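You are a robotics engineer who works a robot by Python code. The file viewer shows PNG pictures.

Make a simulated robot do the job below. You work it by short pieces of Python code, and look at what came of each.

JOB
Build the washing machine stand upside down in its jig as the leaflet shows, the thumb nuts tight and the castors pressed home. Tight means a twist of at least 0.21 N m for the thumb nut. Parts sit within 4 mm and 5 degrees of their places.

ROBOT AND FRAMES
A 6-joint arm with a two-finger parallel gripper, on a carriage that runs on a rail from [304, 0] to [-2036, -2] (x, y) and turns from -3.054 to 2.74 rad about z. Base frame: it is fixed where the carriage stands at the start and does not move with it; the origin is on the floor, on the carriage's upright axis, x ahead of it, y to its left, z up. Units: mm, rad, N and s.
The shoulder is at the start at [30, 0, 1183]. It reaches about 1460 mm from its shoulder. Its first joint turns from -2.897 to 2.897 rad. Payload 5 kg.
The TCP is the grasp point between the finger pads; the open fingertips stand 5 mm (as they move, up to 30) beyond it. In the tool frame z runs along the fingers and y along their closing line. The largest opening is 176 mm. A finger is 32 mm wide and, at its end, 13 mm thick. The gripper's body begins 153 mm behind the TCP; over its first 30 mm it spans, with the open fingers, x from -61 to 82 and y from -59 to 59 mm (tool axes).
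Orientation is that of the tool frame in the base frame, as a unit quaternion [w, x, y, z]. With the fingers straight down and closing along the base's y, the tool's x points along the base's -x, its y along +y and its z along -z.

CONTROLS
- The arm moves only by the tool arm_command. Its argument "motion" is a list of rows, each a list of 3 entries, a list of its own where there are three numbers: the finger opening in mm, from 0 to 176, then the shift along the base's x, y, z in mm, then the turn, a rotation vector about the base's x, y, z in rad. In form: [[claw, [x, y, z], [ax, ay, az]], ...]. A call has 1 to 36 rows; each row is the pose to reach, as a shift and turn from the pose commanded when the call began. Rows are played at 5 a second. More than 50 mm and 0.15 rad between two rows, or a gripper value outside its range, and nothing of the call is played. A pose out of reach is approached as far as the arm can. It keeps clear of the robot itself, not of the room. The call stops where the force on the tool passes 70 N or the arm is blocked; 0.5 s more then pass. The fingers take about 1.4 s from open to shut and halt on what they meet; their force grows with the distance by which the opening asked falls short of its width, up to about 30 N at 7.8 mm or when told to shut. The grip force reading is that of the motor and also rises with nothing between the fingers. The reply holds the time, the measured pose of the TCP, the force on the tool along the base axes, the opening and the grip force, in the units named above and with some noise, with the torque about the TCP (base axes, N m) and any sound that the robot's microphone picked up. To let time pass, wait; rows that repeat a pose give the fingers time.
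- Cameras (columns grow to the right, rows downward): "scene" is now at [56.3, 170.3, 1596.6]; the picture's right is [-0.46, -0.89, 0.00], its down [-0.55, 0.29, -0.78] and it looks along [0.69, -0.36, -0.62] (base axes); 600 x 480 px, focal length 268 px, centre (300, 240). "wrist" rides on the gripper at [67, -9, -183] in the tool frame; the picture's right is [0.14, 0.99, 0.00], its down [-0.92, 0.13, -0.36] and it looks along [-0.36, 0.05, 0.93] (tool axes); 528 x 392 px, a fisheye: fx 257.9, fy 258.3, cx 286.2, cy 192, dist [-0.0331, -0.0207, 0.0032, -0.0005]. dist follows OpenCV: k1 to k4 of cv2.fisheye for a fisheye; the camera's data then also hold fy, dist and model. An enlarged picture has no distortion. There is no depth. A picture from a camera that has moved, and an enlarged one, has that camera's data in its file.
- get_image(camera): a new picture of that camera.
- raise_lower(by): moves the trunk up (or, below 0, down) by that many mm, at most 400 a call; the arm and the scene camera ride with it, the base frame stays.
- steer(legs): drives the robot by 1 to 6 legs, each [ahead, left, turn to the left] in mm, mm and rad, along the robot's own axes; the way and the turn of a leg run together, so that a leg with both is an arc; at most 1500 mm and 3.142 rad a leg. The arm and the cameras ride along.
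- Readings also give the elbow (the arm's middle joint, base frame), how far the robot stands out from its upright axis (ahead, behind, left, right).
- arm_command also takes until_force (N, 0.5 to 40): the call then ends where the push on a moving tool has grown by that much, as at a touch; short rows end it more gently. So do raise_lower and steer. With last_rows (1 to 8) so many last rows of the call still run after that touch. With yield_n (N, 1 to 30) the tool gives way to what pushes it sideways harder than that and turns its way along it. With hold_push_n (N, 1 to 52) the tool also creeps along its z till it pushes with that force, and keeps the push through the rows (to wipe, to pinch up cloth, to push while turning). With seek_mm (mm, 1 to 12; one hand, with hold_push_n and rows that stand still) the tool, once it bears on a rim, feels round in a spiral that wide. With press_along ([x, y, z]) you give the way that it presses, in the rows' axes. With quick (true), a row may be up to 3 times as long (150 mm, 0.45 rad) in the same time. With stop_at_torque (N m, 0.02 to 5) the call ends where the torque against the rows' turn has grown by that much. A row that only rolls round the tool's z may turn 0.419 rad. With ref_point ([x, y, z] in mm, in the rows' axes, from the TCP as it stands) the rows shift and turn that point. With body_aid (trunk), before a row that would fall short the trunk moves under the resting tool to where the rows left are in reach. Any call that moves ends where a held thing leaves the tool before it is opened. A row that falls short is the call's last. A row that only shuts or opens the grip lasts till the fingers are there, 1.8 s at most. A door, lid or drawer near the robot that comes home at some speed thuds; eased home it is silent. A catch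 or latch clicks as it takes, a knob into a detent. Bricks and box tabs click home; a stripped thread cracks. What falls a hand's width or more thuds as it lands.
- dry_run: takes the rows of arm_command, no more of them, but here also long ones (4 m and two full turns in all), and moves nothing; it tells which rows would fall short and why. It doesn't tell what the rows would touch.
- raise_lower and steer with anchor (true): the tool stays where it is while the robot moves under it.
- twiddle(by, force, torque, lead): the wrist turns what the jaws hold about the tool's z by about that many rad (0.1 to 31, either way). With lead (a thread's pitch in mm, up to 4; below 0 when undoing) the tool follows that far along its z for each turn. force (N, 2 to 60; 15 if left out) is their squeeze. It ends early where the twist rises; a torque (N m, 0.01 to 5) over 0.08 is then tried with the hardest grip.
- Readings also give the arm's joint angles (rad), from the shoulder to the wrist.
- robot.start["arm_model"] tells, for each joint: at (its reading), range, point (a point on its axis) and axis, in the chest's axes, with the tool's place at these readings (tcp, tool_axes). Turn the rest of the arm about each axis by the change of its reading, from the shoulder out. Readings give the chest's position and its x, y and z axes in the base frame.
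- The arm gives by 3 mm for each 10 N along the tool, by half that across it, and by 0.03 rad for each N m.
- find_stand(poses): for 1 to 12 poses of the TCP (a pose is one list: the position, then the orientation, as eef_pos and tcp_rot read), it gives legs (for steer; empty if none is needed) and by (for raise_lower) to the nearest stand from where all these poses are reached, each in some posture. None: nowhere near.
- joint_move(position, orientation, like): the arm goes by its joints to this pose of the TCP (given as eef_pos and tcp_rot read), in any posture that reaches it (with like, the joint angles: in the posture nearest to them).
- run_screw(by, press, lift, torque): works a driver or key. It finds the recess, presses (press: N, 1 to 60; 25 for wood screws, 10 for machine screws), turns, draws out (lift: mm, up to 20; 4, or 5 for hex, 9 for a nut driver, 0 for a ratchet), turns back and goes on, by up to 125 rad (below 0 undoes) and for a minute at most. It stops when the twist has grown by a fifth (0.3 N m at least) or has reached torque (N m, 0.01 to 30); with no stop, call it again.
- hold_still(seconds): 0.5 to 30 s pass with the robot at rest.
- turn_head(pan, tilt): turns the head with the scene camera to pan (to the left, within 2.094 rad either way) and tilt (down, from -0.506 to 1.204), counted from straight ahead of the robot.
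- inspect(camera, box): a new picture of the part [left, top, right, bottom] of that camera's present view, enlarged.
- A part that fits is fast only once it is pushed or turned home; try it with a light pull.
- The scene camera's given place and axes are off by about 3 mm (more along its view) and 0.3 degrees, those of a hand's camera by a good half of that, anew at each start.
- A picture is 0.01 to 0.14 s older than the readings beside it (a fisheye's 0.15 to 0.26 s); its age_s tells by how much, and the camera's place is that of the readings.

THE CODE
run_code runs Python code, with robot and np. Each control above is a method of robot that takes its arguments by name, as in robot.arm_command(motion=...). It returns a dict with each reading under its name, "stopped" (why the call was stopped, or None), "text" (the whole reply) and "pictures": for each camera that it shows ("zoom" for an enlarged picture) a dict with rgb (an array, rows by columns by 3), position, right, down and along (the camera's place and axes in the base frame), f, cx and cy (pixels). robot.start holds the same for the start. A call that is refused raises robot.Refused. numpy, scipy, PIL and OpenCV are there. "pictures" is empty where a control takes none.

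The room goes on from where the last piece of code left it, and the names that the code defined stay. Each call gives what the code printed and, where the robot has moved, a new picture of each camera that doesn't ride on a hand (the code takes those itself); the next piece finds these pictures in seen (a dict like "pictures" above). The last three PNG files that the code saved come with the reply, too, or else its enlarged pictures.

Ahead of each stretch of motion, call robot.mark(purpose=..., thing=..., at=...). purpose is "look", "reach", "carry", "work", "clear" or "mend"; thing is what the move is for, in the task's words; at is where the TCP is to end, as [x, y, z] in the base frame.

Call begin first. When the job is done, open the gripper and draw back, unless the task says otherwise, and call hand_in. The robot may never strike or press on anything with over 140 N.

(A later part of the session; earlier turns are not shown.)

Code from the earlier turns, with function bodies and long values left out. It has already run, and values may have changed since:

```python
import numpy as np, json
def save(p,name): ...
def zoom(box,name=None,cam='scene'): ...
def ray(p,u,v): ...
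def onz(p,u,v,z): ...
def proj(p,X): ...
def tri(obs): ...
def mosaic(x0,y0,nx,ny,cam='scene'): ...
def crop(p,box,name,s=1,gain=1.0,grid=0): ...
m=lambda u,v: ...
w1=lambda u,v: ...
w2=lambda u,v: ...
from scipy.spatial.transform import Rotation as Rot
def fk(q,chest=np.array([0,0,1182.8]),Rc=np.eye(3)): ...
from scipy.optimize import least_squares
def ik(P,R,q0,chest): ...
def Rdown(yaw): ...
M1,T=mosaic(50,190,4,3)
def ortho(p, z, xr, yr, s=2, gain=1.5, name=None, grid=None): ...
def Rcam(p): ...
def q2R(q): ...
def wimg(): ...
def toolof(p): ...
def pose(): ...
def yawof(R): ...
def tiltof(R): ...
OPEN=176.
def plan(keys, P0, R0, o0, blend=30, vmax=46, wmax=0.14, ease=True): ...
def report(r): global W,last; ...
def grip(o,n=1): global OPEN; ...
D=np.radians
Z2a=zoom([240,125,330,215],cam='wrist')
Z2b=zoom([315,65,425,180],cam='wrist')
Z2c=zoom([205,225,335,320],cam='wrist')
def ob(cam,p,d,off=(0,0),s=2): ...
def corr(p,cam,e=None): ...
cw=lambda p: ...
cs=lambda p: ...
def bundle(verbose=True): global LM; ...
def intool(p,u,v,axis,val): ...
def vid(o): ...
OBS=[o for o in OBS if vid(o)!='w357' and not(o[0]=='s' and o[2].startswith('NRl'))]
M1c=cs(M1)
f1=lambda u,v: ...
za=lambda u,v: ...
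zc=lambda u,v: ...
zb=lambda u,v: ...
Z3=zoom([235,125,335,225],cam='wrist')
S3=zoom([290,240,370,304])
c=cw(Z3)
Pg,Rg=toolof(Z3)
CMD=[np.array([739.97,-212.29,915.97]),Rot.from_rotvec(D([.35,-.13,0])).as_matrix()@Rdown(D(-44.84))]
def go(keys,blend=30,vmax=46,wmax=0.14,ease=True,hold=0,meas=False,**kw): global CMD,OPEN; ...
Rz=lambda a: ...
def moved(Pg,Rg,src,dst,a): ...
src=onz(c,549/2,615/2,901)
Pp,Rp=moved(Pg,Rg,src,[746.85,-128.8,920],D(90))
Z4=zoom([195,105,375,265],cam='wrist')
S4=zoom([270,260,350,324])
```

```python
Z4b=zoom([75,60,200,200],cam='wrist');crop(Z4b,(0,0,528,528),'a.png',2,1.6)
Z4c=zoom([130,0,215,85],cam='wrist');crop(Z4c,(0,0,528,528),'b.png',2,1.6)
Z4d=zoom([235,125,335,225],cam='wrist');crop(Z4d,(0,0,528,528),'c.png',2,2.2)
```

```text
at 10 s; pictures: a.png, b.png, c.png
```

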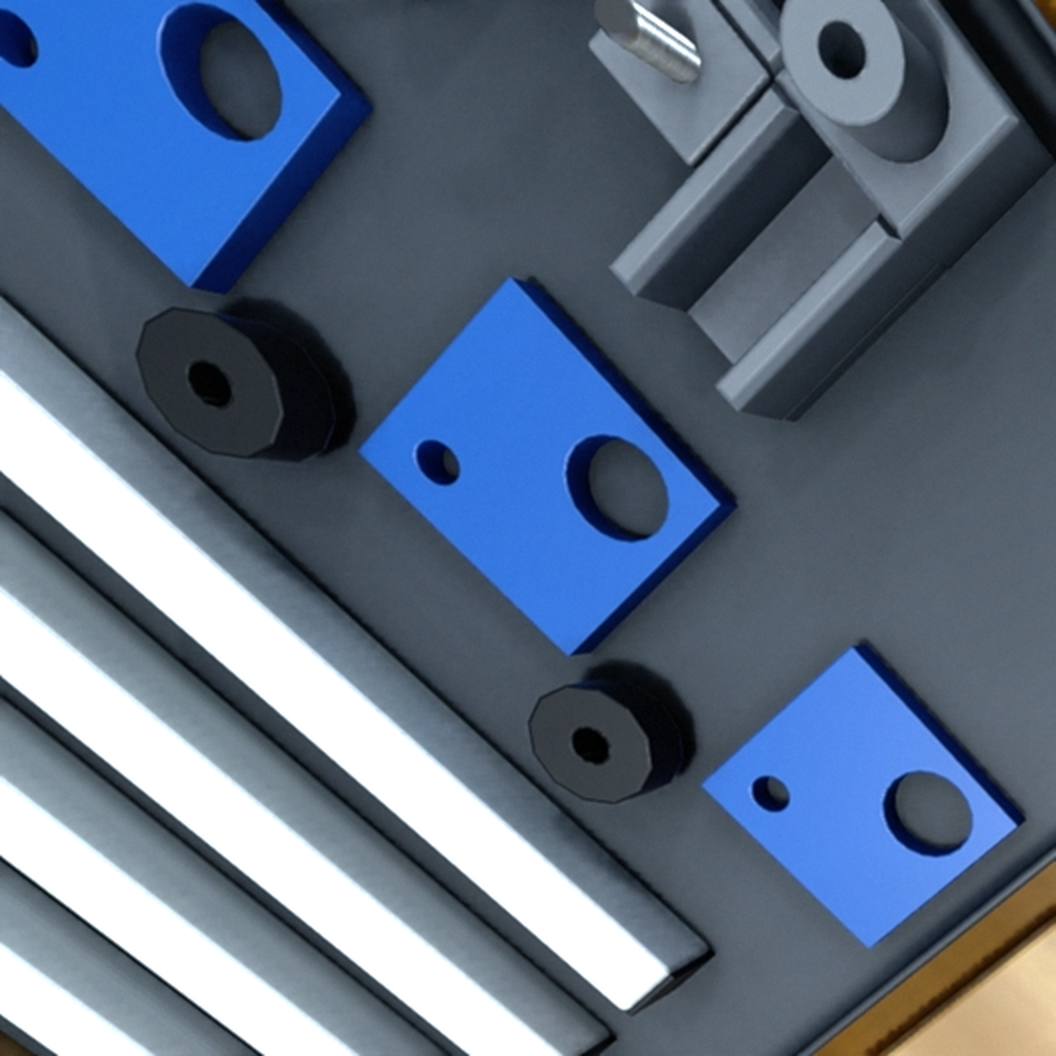

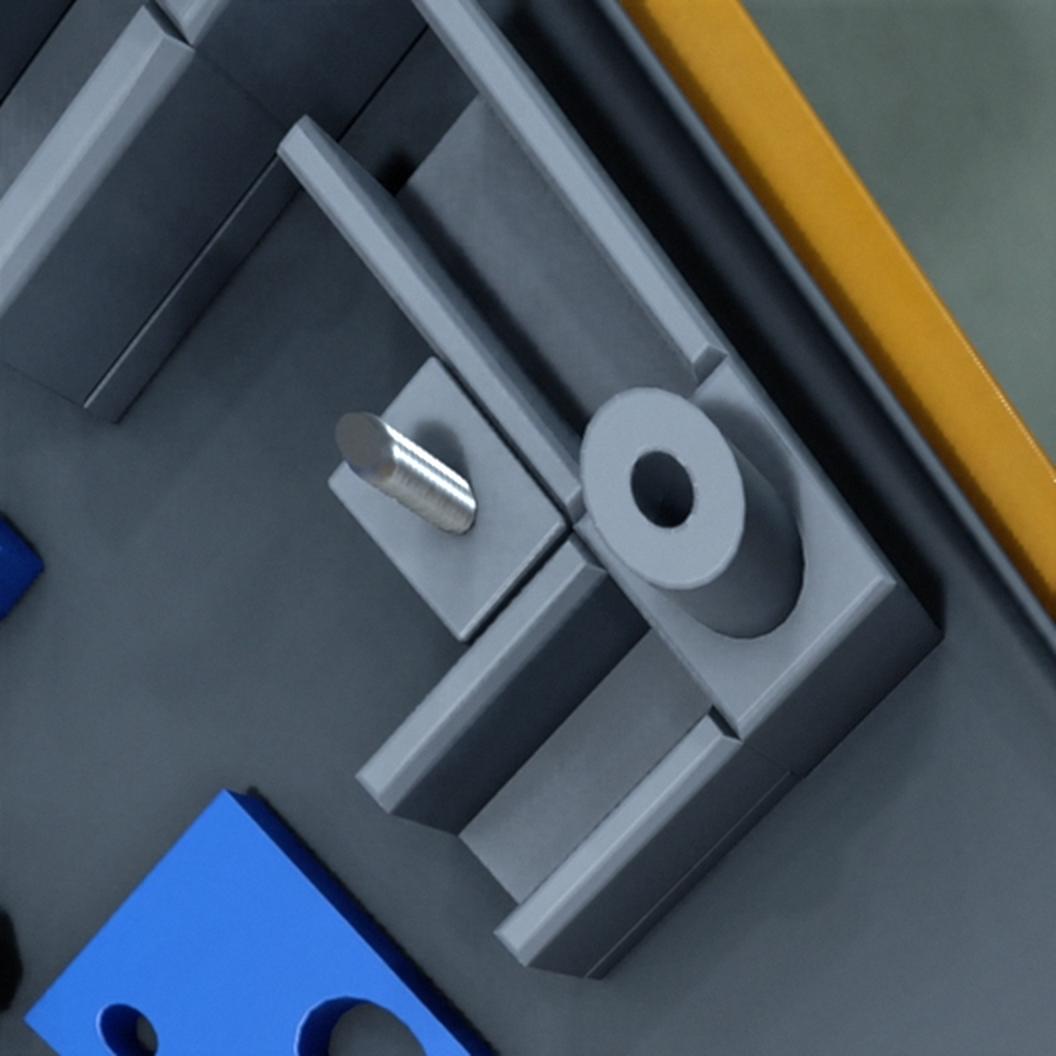

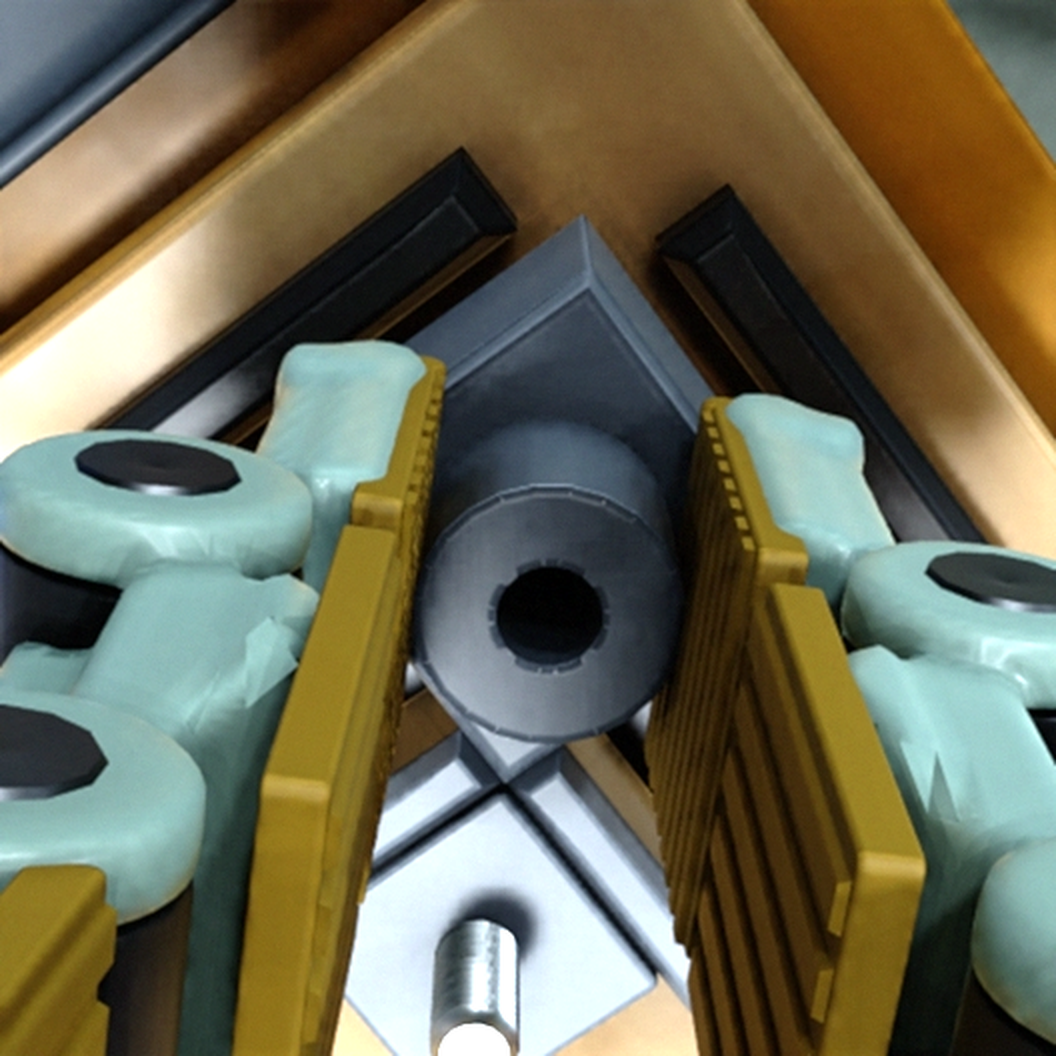

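```python
ob('w',Z4b,dict(pAb=(927,813),pAs=(770,793),pBb=(617,488),pBs=(437,462),pCb=(221,70),nA=(590,745),nB=(210,383),Bb=(842,49)))
ob('w',Z4c,dict(Bb=(662,489),Bs=(357,437)))
ob('w',Z4d,dict(NRl2a=(478,234),NRl2o=(455,196),NRl1a=(693,262),NRl1o=(728,232)))
ob('w',Z2b,dict(NRl2o=(126,675),NRl1o=(165,486)))
bundle()
c=cw(Z3)
print('boss',onz(c,549/2,615/2,901),'stud',onz(c,474/2,1050/2,899),'corner',onz(c,590/2,280/2,882),onz(c,583/2,215/2,857),'inner',onz(c,503/2,788/2,882))
print('tips',intool(Z3,443/2,363/2,0,15.5),intool(Z3,703/2,402/2,0,15.5),intool(Z3,648/2,748/2,0,-15.5))
```

```text
w [ 0.06 -1.4  -1.1 ] [-0.17 -0.03 -0.08] sd [0.44 0.73 1.57] [0.07 0.07 0.04]
s [-1.56  1.29  1.82] [ 0.15  0.17 -0.  ] sd [1.98 1.69 1.39] [0.07 0.1  0.08]
rms px 0.35299088923151317 [('w', 'pCb', [-0.4, 1.4]), ('w', 'Ab', [-0.1, 1.3]), ('w', 'pCb', [-1.3, 0.3]), ('s', 'Ds', [0.4, -1.2])]
Ab [ 740.07 -213.06  901.  ]
As [ 769.08 -242.48  898.87]
Bb [ 738.96 -312.4   902.31]
Bs [ 767.86 -341.68  900.71]
Cb [ 738.48 -412.41  902.76]
Cs [ 768.33 -441.83  899.94]
Db [ 739.15 -513.08  902.39]
Ds [ 768.82 -541.69  899.79]
NRl1a [ 725.9  -135.55  891.12]
NRl1o [ 721.79 -135.56  890.02]
NRl2a [ 740.46 -149.53  889.86]
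NRl2o [ 739.85 -153.78  891.06]
NRs1 [768.9  -70.18 883.81]
NRs2 [ 805.52 -107.02  883.71]
nA [ 900.   -271.15  874.32]
nB [ 899.87 -371.21  874.71]
nC [ 900.44 -471.62  874.04]
nD [ 899.34 -570.42  875.32]
pAb [ 851.59 -208.89  863.73]
pAs [ 880.78 -238.06  863.31]
pBb [ 851.67 -308.99  863.53]
pBs [ 880.48 -337.88  864.02]
pCb [ 851.35 -408.91  863.96]
pCs [ 880.45 -437.73  864.15]
pDb [ 851.55 -508.68  863.95]
pDs [ 880.35 -537.71  864.29]
boss [ 740.21 -212.3   901.  ] stud [ 768.61 -241.46  899.  ] corner [ 724.08 -195.75  882.  ] [ 723.52 -195.32  857.  ] inner [ 756.34 -229.18  882.  ]
tips [ 15.5  -10.43  31.01] [15.5  11.56 30.01] [-15.5   11.7   28.56]
at 10 s; pictures: none, as the robot has not moved
```

```python
OBS=[o for o in OBS if not o[2].startswith('NRl')];bundle(False)
c=cw(Z4d);P,R=toolof(Z4d);dz=P[2]-Pg[2]
b=onz(c,549/2,615/2,901.5+dz);k=onz(c,583/2,215/2,857.5+dz)
g1=onz(c,693/2,262/2,883.7);g2=onz(c,478/2,234/2,883.7)
print('boss',b,'corner+16.2',k+[16.2,16.2,0],'pocket',g1[0]+20,g2[1]+20, 'from Z2b',(onz(*zb(181,511),883.7)[0]+20,onz(*zb(152,659),883.7)[1]+20))
```

```text
w [-0.62 -1.25 -1.16] [-0.16  0.04 -0.08] sd [0.47 0.73 1.58] [0.07 0.07 0.04]
s [0.08 1.36 2.49] [0.16 0.1  0.03] sd [2.   1.69 1.41] [0.07 0.1  0.08]
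rms px 0.3122207220753555 [('s', 'Ds', [0.4, -1.2]), ('w', 'Ab', [-0.2, 1.1]), ('s', 'Ds', [-1.1, 0.5]), ('w', 'pCb', [-0.2, 0.8])]
boss [ 748.57 -129.3   937.52] corner+16.2 [ 747.84 -129.57  893.52] pocket 746.8281658044366 -128.72399193426298 from Z2b (np.float64(746.6708592120891), np.float64(-129.50755855368453))
at 10 s; pictures: none, as the robot has not moved
```

```python
p=CMD[0]+[-1.2,0.3,0]
r=go([(p+[0,0,-7],None,None),(p+[0,0,-21],None,None)],vmax=4,ease=False,until_force=5)
Z5=zoom([235,125,335,225],cam='wrist');crop(Z5,(0,0,528,528),'a.png',1.5,2.0)
S4=zoom([270,260,350,324]);crop(S4,(0,0,600,480),'c.png',1.5,1.6)
```

```text
t 11.9 P [ 747.71 -129.06  938.72] yaw 45.10 tilt [0.44 0.58] F [-0.6, -1.5, 0.8] T [-0.04, -0.03, -0.03] open 22.2 grip 27.1 stop stopped in row 5: the force on the tool changed by as much as was asked; the commanded pose now lies on the row's line, as far along as the tool got ["joints allow a turn about the tool's z of: [4.014, -1.92]", "stopped in row 5: the force on the tool changed by as much as was asked; the commanded pose now lies on the row's line, as far along as the tool got"]
   err [0. 0. 0.] [0. 0. 0.]
at 12 s; pictures: scene, a.png, c.png
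```

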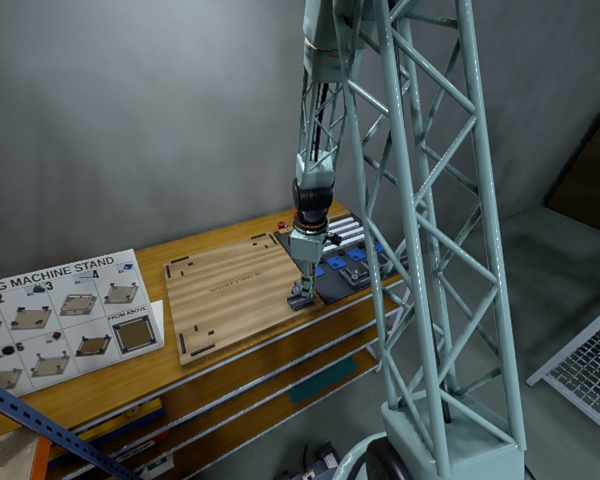

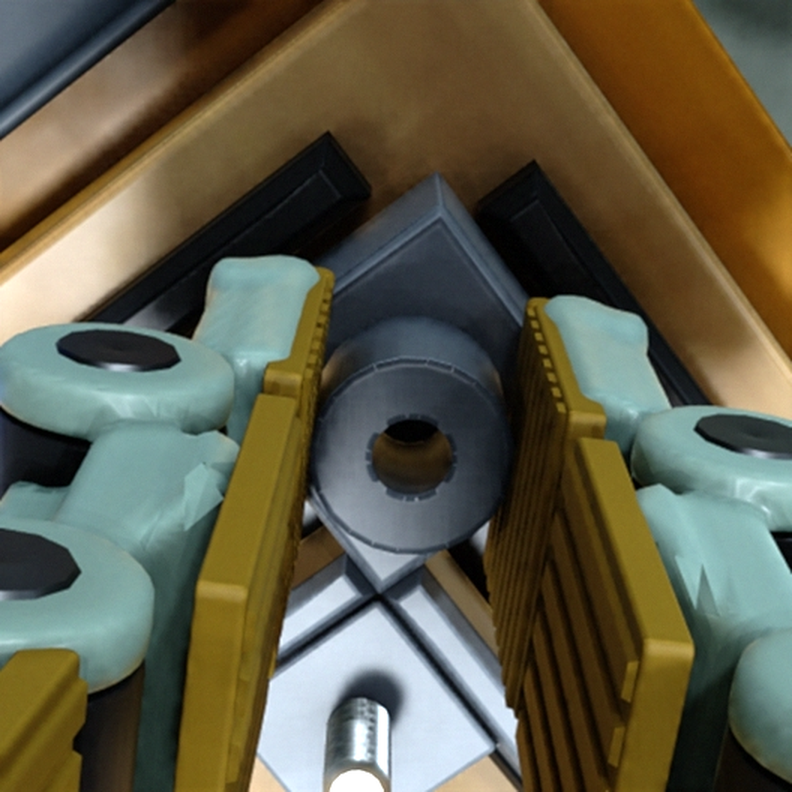

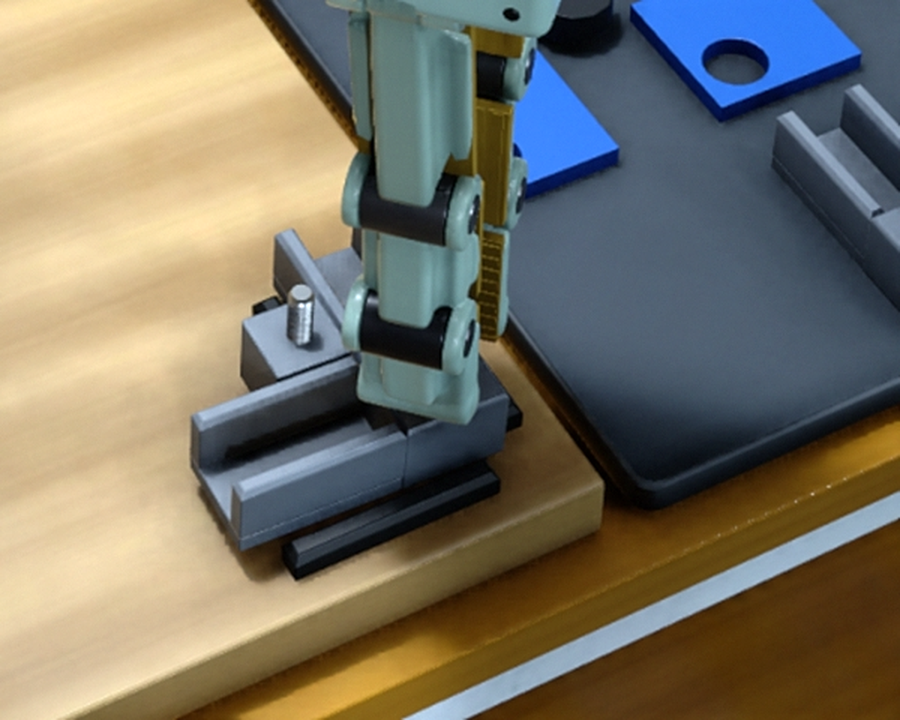

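```python
c=cs(S4)
for n,(u,v),z in [('arm end bottom outer',(243,549),882.2),('corner bottom',(504,452),882.2),('guide base L',(297,578),876),('guide base R',(499,491),876),('arm end bottom inner',(191,463),882.2),('stud',(302,293),924.5)]:
    print(n,onz(c,u/1.5,v/1.5,z))
S5=zoom([280,280,330,320]);crop(S5,(0,0,600,480),'a.png',2,2.0)
crop(S4,(100,140,380,400),'b.png',4,2.2)
```

```text
arm end bottom outer [732.36 -58.94 882.2 ]
corner bottom [ 727.83 -143.09  882.2 ]
guide base L [720.33 -70.18 876.  ]
guide base R [ 720.23 -137.22  876.  ]
arm end bottom inner [767.29 -59.04 882.2 ]
stud [ 777.37 -101.43  924.5 ]
at 12 s; pictures: a.png, b.png
```

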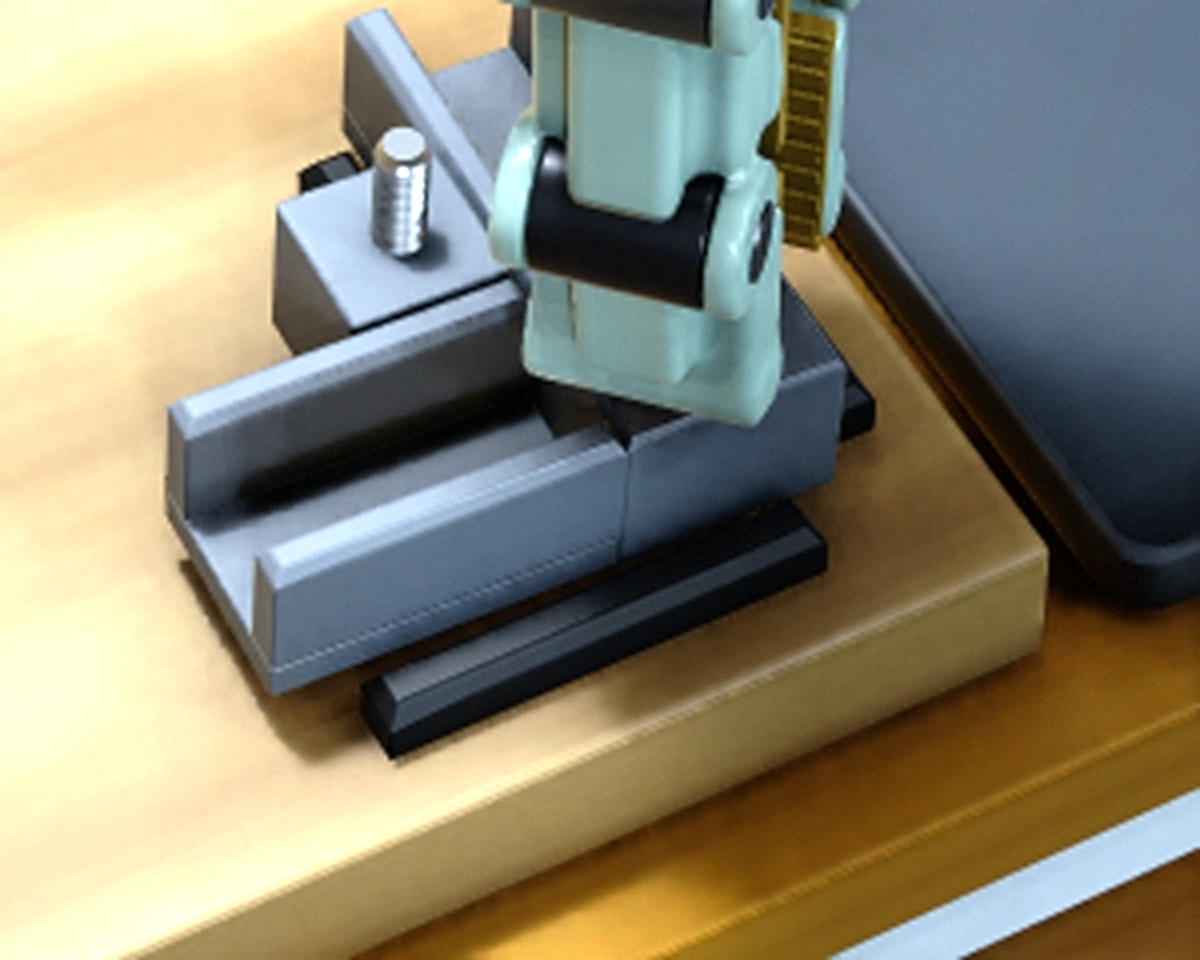

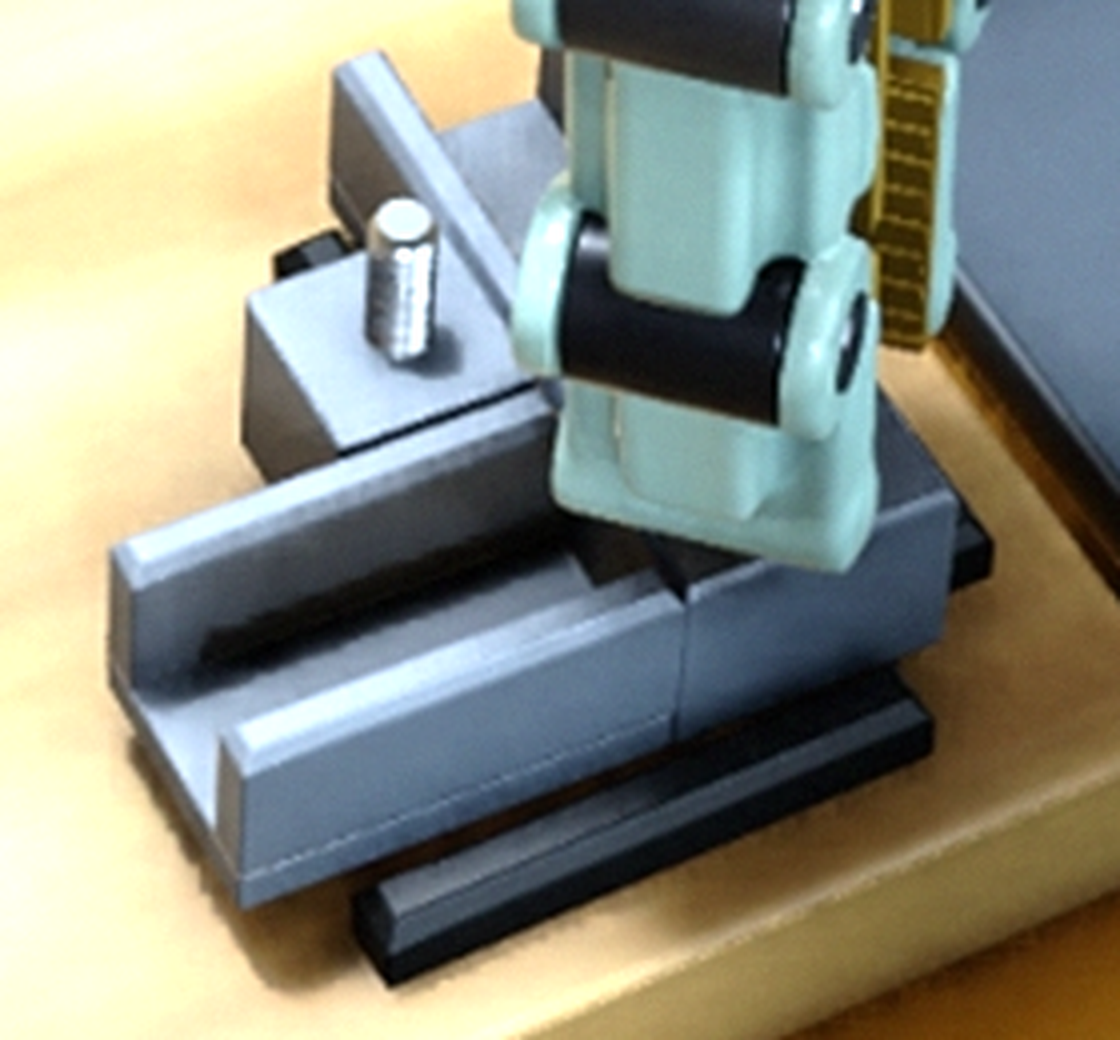

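```python
c=cs(S4)
print('hover',onz(c,325/2,702/2,893.5),onz(c,678/2,563/2,893.5))
M1c=cs(M1)
print('tray A',onz(*f1(546,1217),857),onz(*f1(790,1112),857),'top',onz(*f1(550,1157),882),onz(*f1(794,1060),881))
c4=cw(Z4c);print('B',[onz(c4,u/2,v/2,z) for u,v,z in [(943,634,857.5),(602,979,857.5),(893,580,882.5),(528,966,880.5),(494,936,882),(355,777,882),(388,811,880.5),(278,150,882),(305,115,882)]])
ortho(M1c,882,(700,930),(-620,-170),3,2.0,'a.png',20)
ortho(cs(S5),906,(700,840),(-170,-30),6,2.0,'b.png',10)
```

```text
hover [731.45 -58.96 893.5 ] [ 729.   -144.86  893.5 ]
tray A [ 723.37 -198.05  857.  ] [ 722.91 -283.77  857.  ] top [ 724.56 -198.16  882.  ] [ 722.84 -281.8   881.  ]
B [array([ 722.56, -295.66,  857.5 ]), array([ 808.56, -295.41,  857.5 ]), array([ 722.61, -295.11,  882.5 ]), array([ 808.54, -294.94,  880.5 ]), array([ 808.9, -300.5,  882. ]), array([ 808.56, -328.02,  882.  ]), array([ 808.81, -322.81,  880.5 ]), array([ 755.79, -380.5 ,  882.  ]), array([ 749.82, -380.49,  882.  ])]
at 12 s; pictures: a.png, b.png
```

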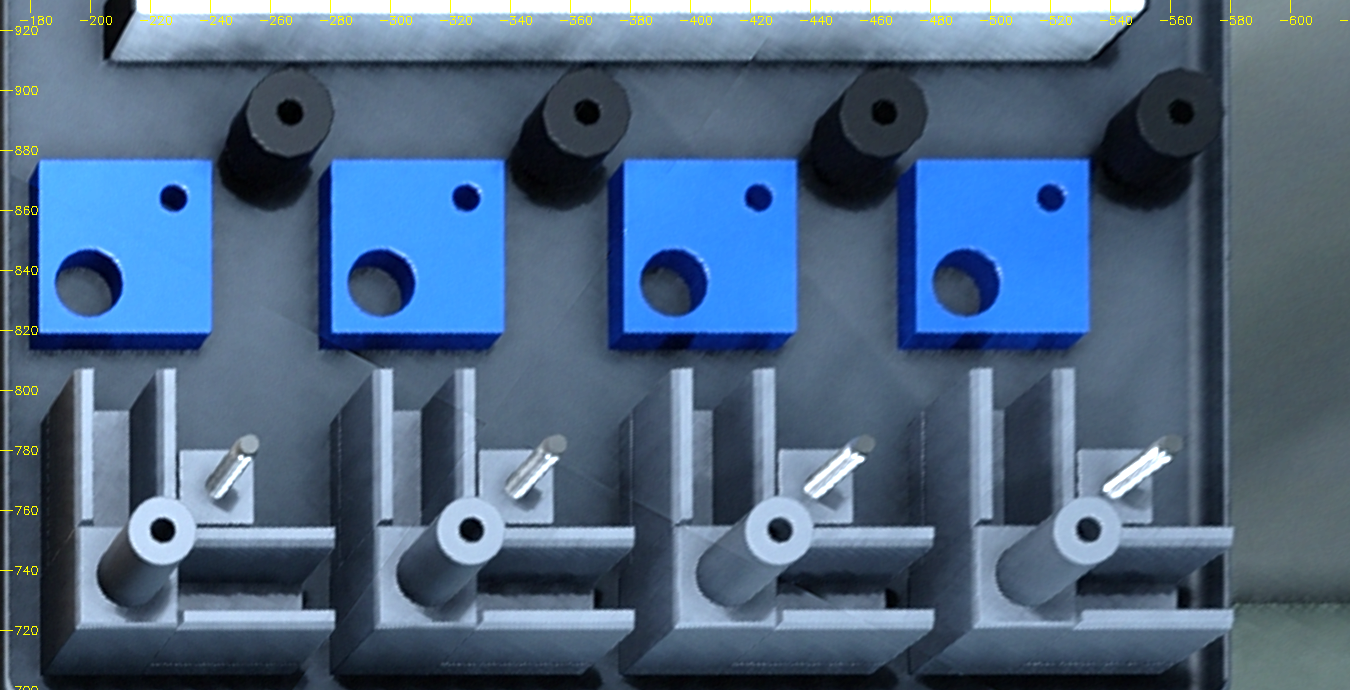

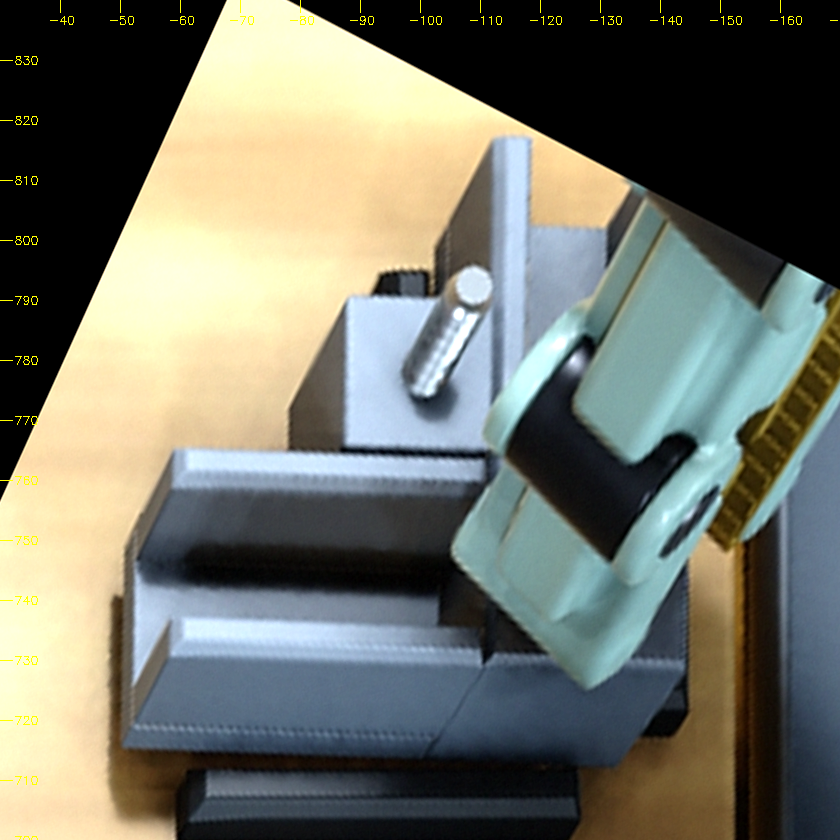

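```python
p=CMD[0]+[-0.2,0,0];R=Rz(D(1.4))@CMD[1]
r=go([(p+[0,0,0.3],R,None),(p+[0,0,-9],None,None)],vmax=2.5,wmax=0.02,ease=False,until_force=6)
Z5=zoom([235,125,335,225],cam='wrist');crop(Z5,(0,0,528,528),'a.png',1.5,2.0)
S5=zoom([280,280,330,320]);ortho(cs(S5),900,(700,840),(-170,-30),6,2.0,'b.png',10)
```

```text
t 13.2 P [ 747.87 -128.83  939.28] yaw 46.09 tilt [0.07 0.42] F [-0.6, -1.1, 0.8] T [0.01, -0.01, -0.07] open 22.2 grip 26.5 stop stopped in row 4: the force on the tool changed by as much as was asked; the commanded pose now lies on the row's line, as far along as the tool got ["joints allow a turn about the tool's z of: [4.014, -1.92]", "stopped in row 4: the force on the tool changed by as much as was asked; the commanded pose now lies on the row's line, as far along as the tool got"]
   err [0. 0. 0.] [0. 0. 0.]
at 13 s; pictures: scene, a.png, b.png
```

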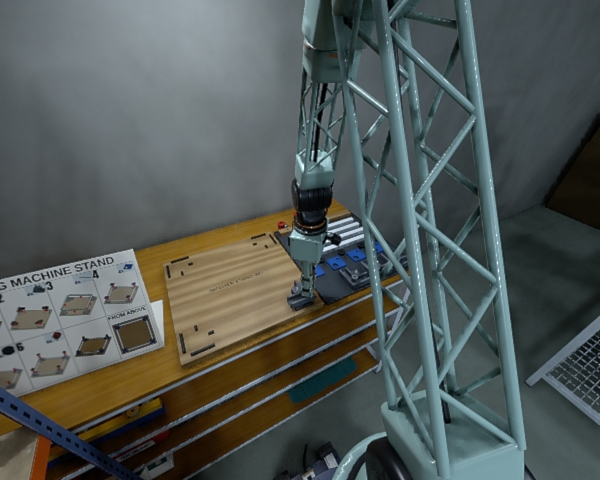

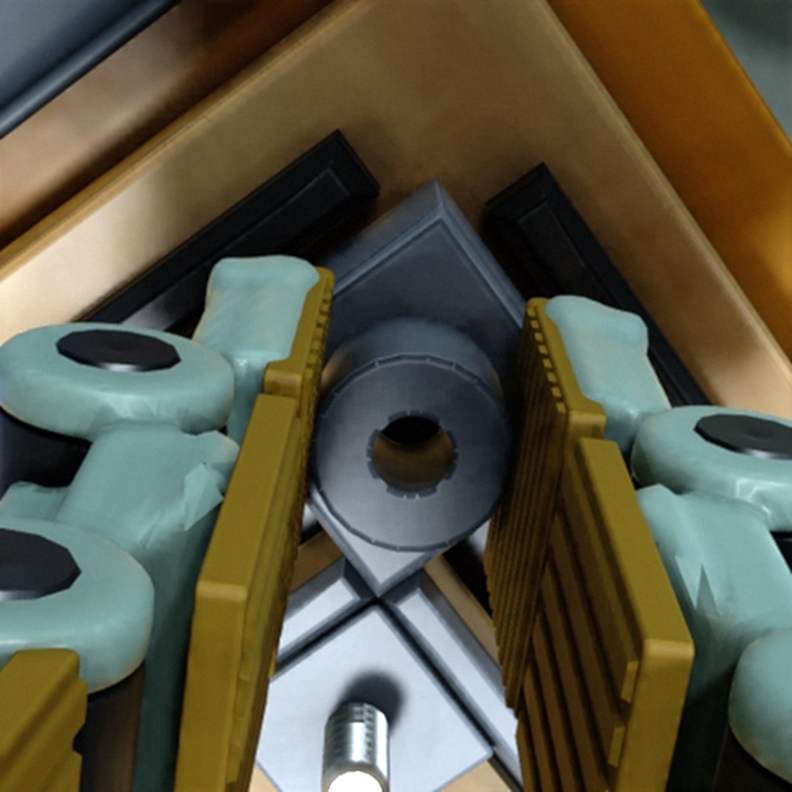

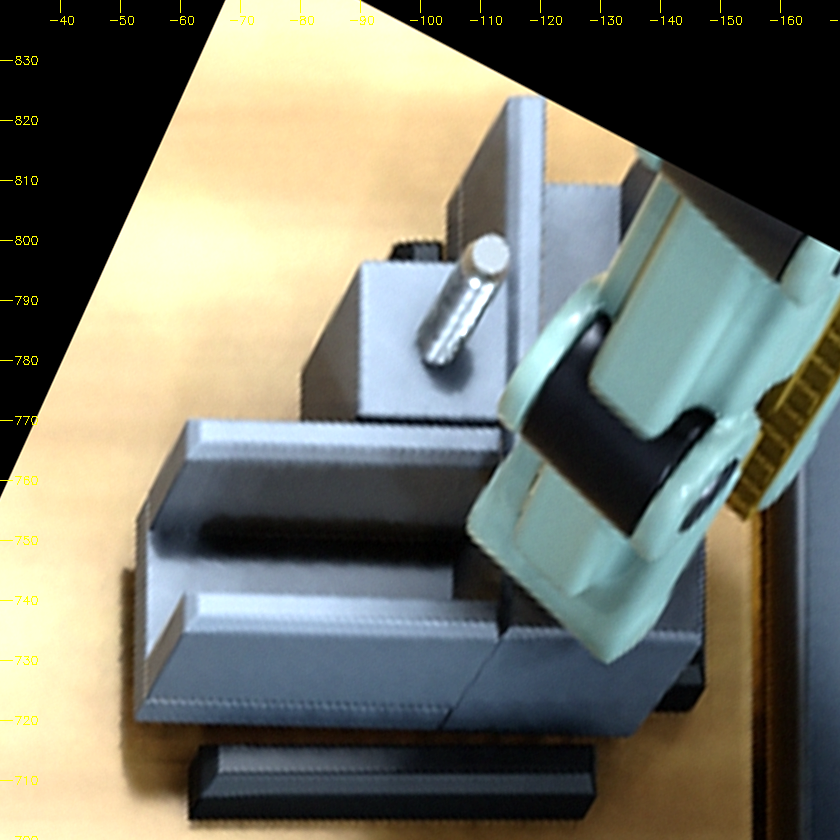

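```python
def oray(p,z,xr,yr,s,u,v):
    X=[xr[1]-v/s,yr[1]-u/s,z];uv=proj(p,X)[0];return (p,uv[0],uv[1])
Z6=zoom([245,150,325,245],cam='wrist');crop(Z6,(0,0,528,528),'a.png',2,1.8)
crop(S5,(0,0,600,480),'b.png',2,2.0)
print(robot.hold_still.__doc__ if hasattr(robot.hold_still,'__doc__') else '')
```

```text
None
at 13 s; pictures: a.png, b.png
```

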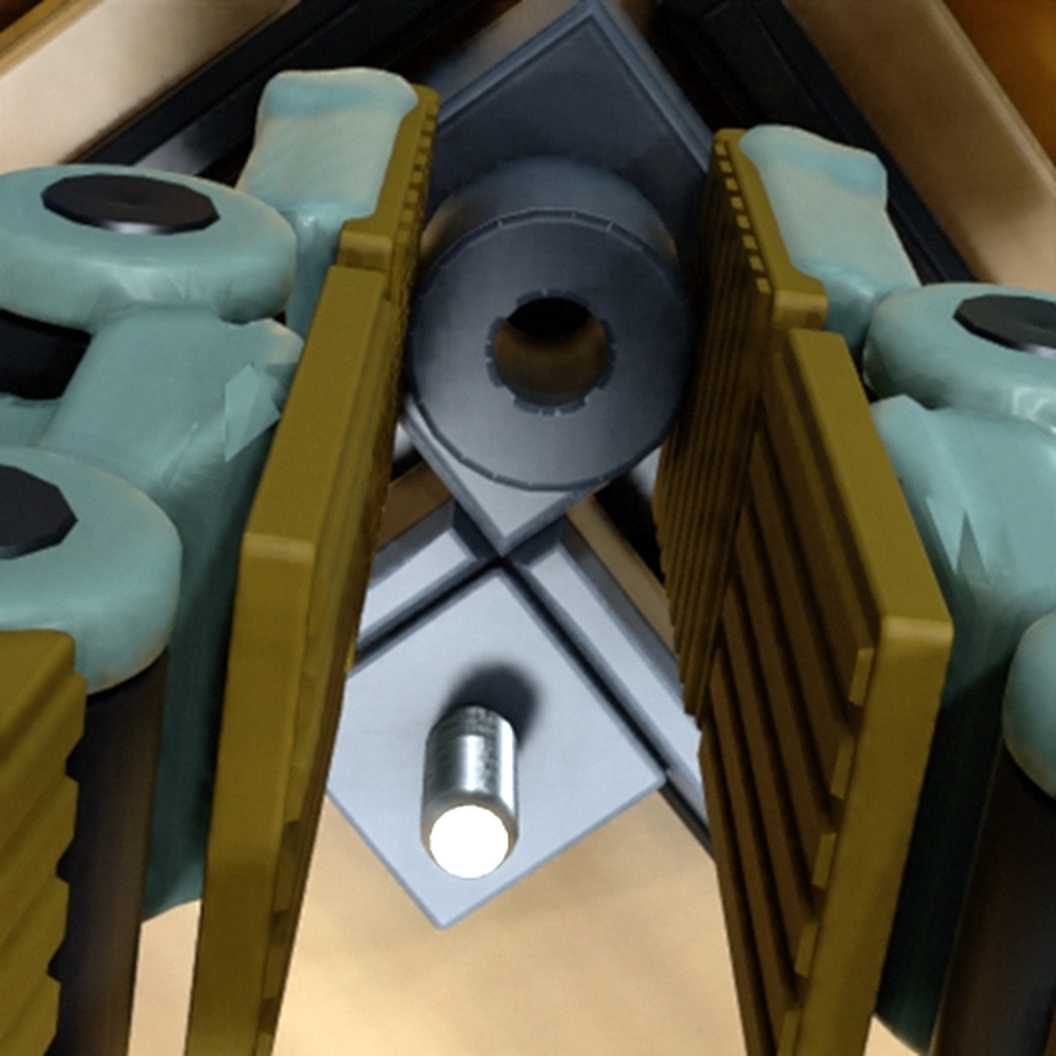

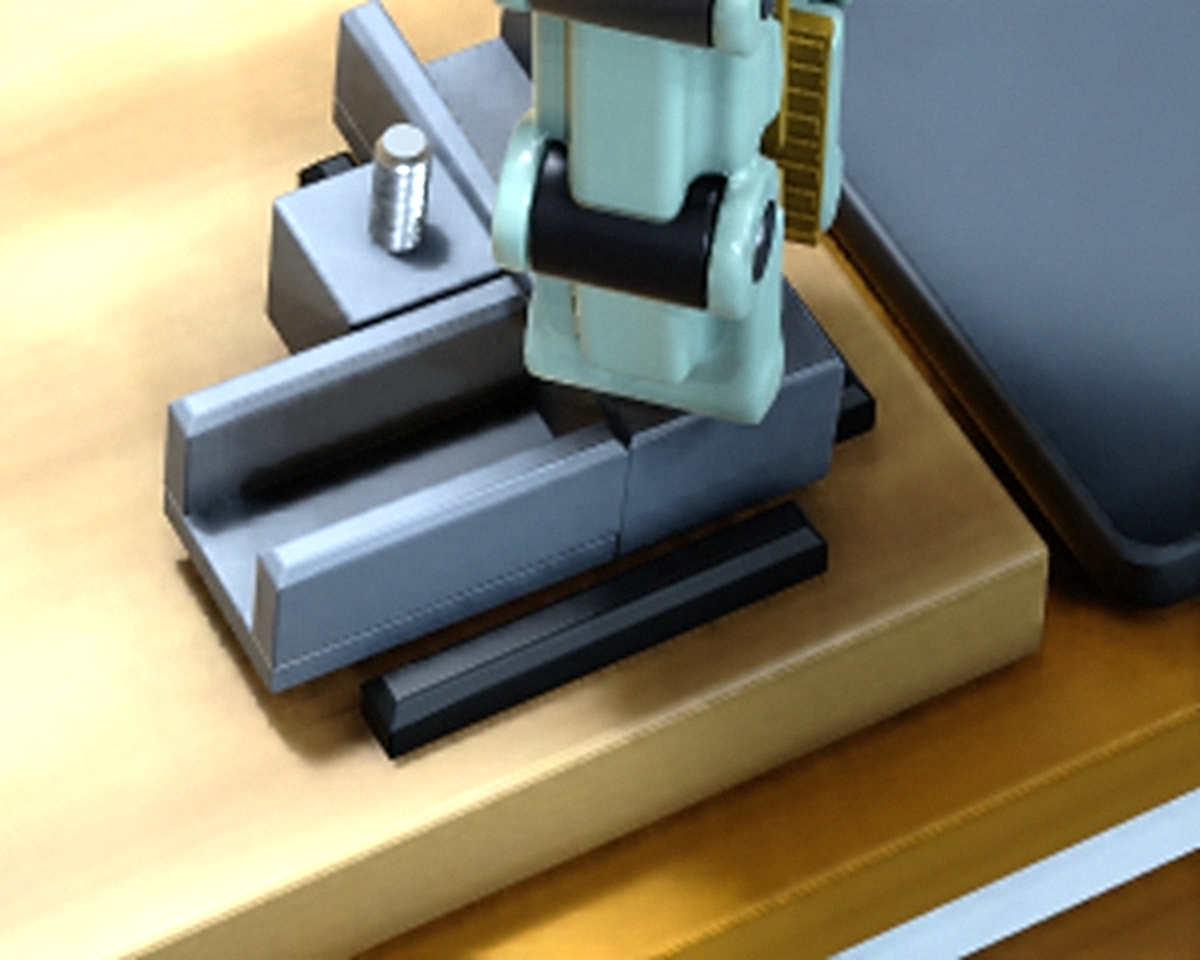

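```python
def fitpose(obs,t0,R0):
    def f(x):
        R=Rot.from_rotvec(x[3:]).as_matrix()@R0
        return np.concatenate([(proj(p,x[:3]+R@np.array(m,float))[0]-[u,v])/p['f']*np.linalg.norm(x[:3]-p['position']) for m,(p,u,v) in obs])
    s=least_squares(f,np.r_[t0,0,0,0],x_scale=[1,1,1,.01,.01,.01]);return s.x[:3],np.degrees(s.x[3:]),s.fun
s5=lambda u,v:(cs(S5),u/2,v/2);z6=lambda u,v:(cw(Z6),u/2,v/2);z5=lambda u,v:(cw(Z5),u/1.5,v/1.5)
print('stud',tri([s5(404,139),z6(469,842)]),'studblock',tri([s5(274,203),z6(443,932)]),'corner bot',tri([s5(830,477),z5(437,179)]),'corner top',tri([s5(842,362),z5(441,212)]))
obs=[((0,0,44.3),z6(551,352)),((29,29,42.4),z6(469,842)),((29,29,42.4),s5(404,139)),((-16.7,-16.7,0),s5(830,477)),((-16.7,-16.7,0),z5(437,179)),((-16.7,69.5,0),s5(273,694)),((69.5,16.7,0),s5(333,118)),((16.7,69.5,0),s5(164,513))]
print(fitpose(obs,[747,-129,882],np.eye(3)))
print('guide l1 top corners scene',[onz(*s5(u,v),883.7) for u,v in [(382,677),(398,700),(812,527)]],'wrist',onz(*z5(514,223),883.7),onz(*z5(352,197),883.7),onz(*z5(333,167),883.7))
print('guide s2 end scene',[onz(*s5(u,v),z) for u,v,z in [(347,153,883.7),(320,163,883.7),(301,176,880)]])
print('Z2b s2',[onz(*zb(u,v),883.7) for u,v in [(587,809),(611,795),(653,857),(628,873)]],[onz(*zb(u,v),876) for u,v in [(545,797),(597,762)]])
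print('Z2b s1',[onz(*zb(u,v),883.7) for u,v in [(684,490),(769,428),(781,452),(696,512)]],[onz(*zb(u,v),876) for u,v in [(635,485),(667,535),(749,404)]])
print('Z2b l1',[onz(*zb(u,v),876) for u,v in [(133,481),(548,166)]],[onz(*zb(u,v),880) for u,v in [(171,535),(594,218)]],'l2',[onz(*zb(u,v),876) for u,v in [(97,663),(144,629)]],onz(*zb(389,990),880))
```

```text
stud (array([ 775.6 , -100.74,  927.59]), [0.2, 0.2]) studblock (array([788.99, -86.81, 908.63]), [0.0, 0.0]) corner bot (array([ 731.76, -144.3 ,  878.97]), [0.4, 0.4]) corner top (array([ 731.3 , -145.09,  903.45]), [0.3, 0.3])
(array([ 748.54, -127.33,  881.28]), array([ 2.87, -2.43,  0.24]), array([ 0.09, -0.01,  0.2 , -0.26, -0.14,  1.22, -0.67, -0.7 ,  0.08,  0.04,  0.16, -0.59,  0.16,  0.45,  0.32, -0.73]))
guide l1 top corners scene [array([726.87, -71.9 , 883.7 ]), array([722.51, -72.09, 883.7 ]), array([ 721.82, -135.9 ,  883.7 ])] wrist [ 727.07 -134.81  883.7 ] [ 741.34 -149.13  883.7 ] [ 741.03 -153.45  883.7 ]
guide s2 end scene [array([ 812.59, -109.85,  883.7 ]), array([ 812.7 , -105.49,  883.7 ]), array([ 814.72, -103.33,  880.  ])]
Z2b s2 [array([ 799.15, -109.39,  883.7 ]), array([ 799.43, -105.52,  883.7 ]), array([ 811.68, -104.9 ,  883.7 ]), array([ 811.62, -109.08,  883.7 ])] [array([ 796.79, -111.97,  876.  ]), array([ 796.81, -103.04,  876.  ])]
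Z2b s1 [array([767.05, -76.92, 883.7 ]), array([766.81, -63.72, 883.7 ]), array([770.68, -63.79, 883.7 ]), array([770.73, -76.93, 883.7 ])] [array([764.44, -79.66, 876.  ]), array([773.45, -79.17, 876.  ]), array([764.44, -61.59, 876.  ])]
Z2b l1 [array([ 720.15, -137.39,  876.  ]), array([720.36, -69.83, 876.  ])] [array([ 729.12, -137.51,  880.  ]), array([729.22, -69.3 , 880.  ])] l2 [array([ 738.46, -155.86,  876.  ]), array([ 738.56, -147.51,  876.  ])] [ 807.51 -147.22  880.  ]
at 13 s; pictures: none, as the robot has not moved
```

```python
t,rv,_=fitpose(obs,[747,-129,882],np.eye(3));P,R=pose()
Rc_=Rot.from_rotvec(-D(rv)).as_matrix()
Pn=np.array([746.8,-129.2,884])+Rc_@(P-t);Rn=Rc_@R;print(P,Pn)
robot.mark(purpose='mend',thing='corner block 1',at=(Pn-[0,0,8]).round().tolist())
r=go([(Pn,Rn,None),(Pn+[0,0,-11],None,None)],vmax=2.5,wmax=0.025,blend=1,ease=False,until_force=5)
Z5=zoom([235,125,335,225],cam='wrist');crop(Z5,(0,0,528,528),'a.png',1.5,2.0)
S5=zoom([280,280,330,320]);ortho(cs(S5),900,(700,840),(-170,-30),6,2.0,'b.png',10)
```

```text
[ 747.87 -128.83  939.28] [ 748.59 -127.8   941.98]
t 14.9 P [ 748.14 -127.75  938.93] yaw 46.27 tilt [-2.36  2.66] F [-0.5, -0.7, 0.6] T [-0.07, -0.05, -0.02] open 22.2 grip 27.0 stop stopped in row 6: the force on the tool changed by as much as was asked; the commanded pose now lies on the row's line, as far along as the tool got ["joints allow a turn about the tool's z of: [3.84, -2.094]", "stopped in row 6: the force on the tool changed by as much as was asked; the commanded pose now lies on the row's line, as far along as the tool got"]
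   err [0. 0. 0.] [0. 0. 0.]
at 15 s; pictures: scene, a.png, b.png
```

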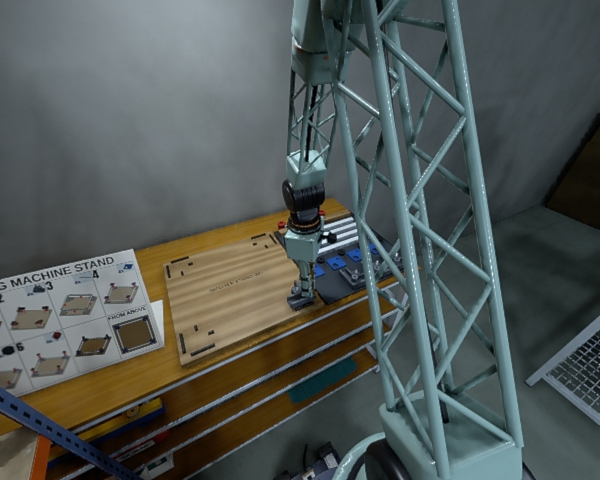

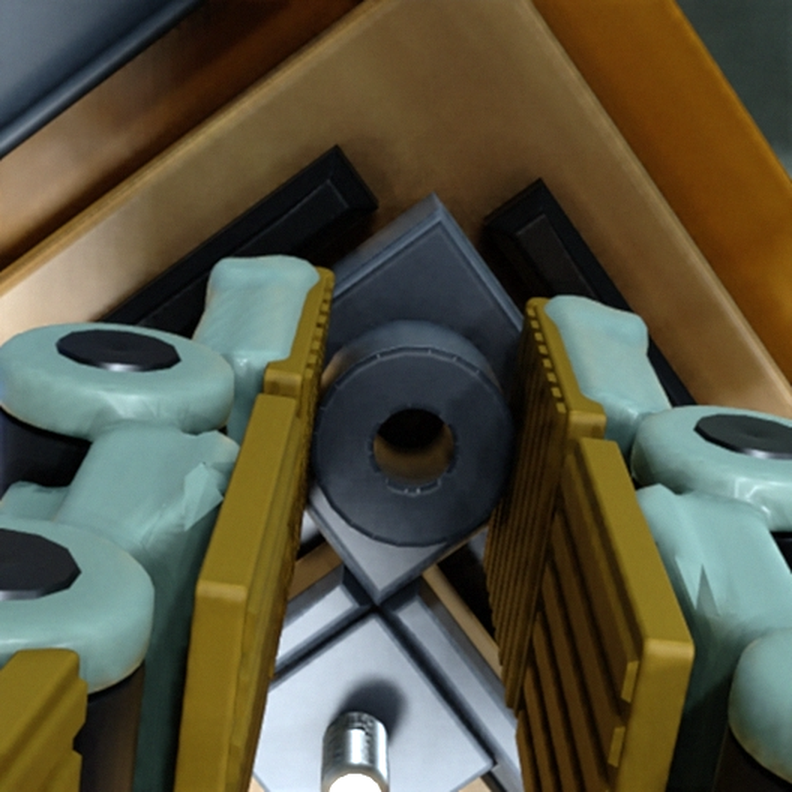

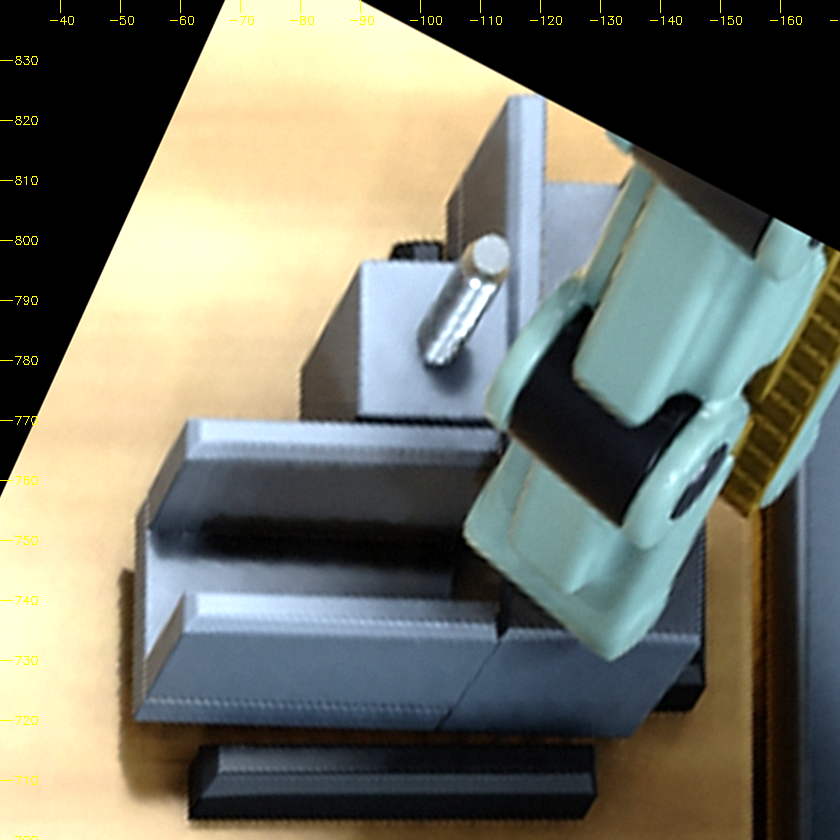

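```python
p=CMD[0].copy()
r=go([(p+[0,0,5],None,None),(p+[-1.7,-2.0,5],None,None)],vmax=4,blend=1,ease=False)
Z5=zoom([235,125,335,245],cam='wrist');crop(Z5,(0,0,528,528),'a.png',2,2.0)
S5=zoom([280,278,330,318]);crop(S5,(0,0,600,480),'b.png',2,2.0)
```

```text
t 15.8 P [ 746.12 -129.41  944.2 ] yaw 46.34 tilt [-2.52  3.23] F [-0.5, 0.3, -0.5] T [0.01, 0.05, -0.04] open 22.2 grip 27.3 stop None ["joints allow a turn about the tool's z of: [3.84, -2.094]"]
   err [-0.32  0.34  0.27] [-0.15  0.57  0.07]
at 16 s; pictures: scene, a.png, b.png
```

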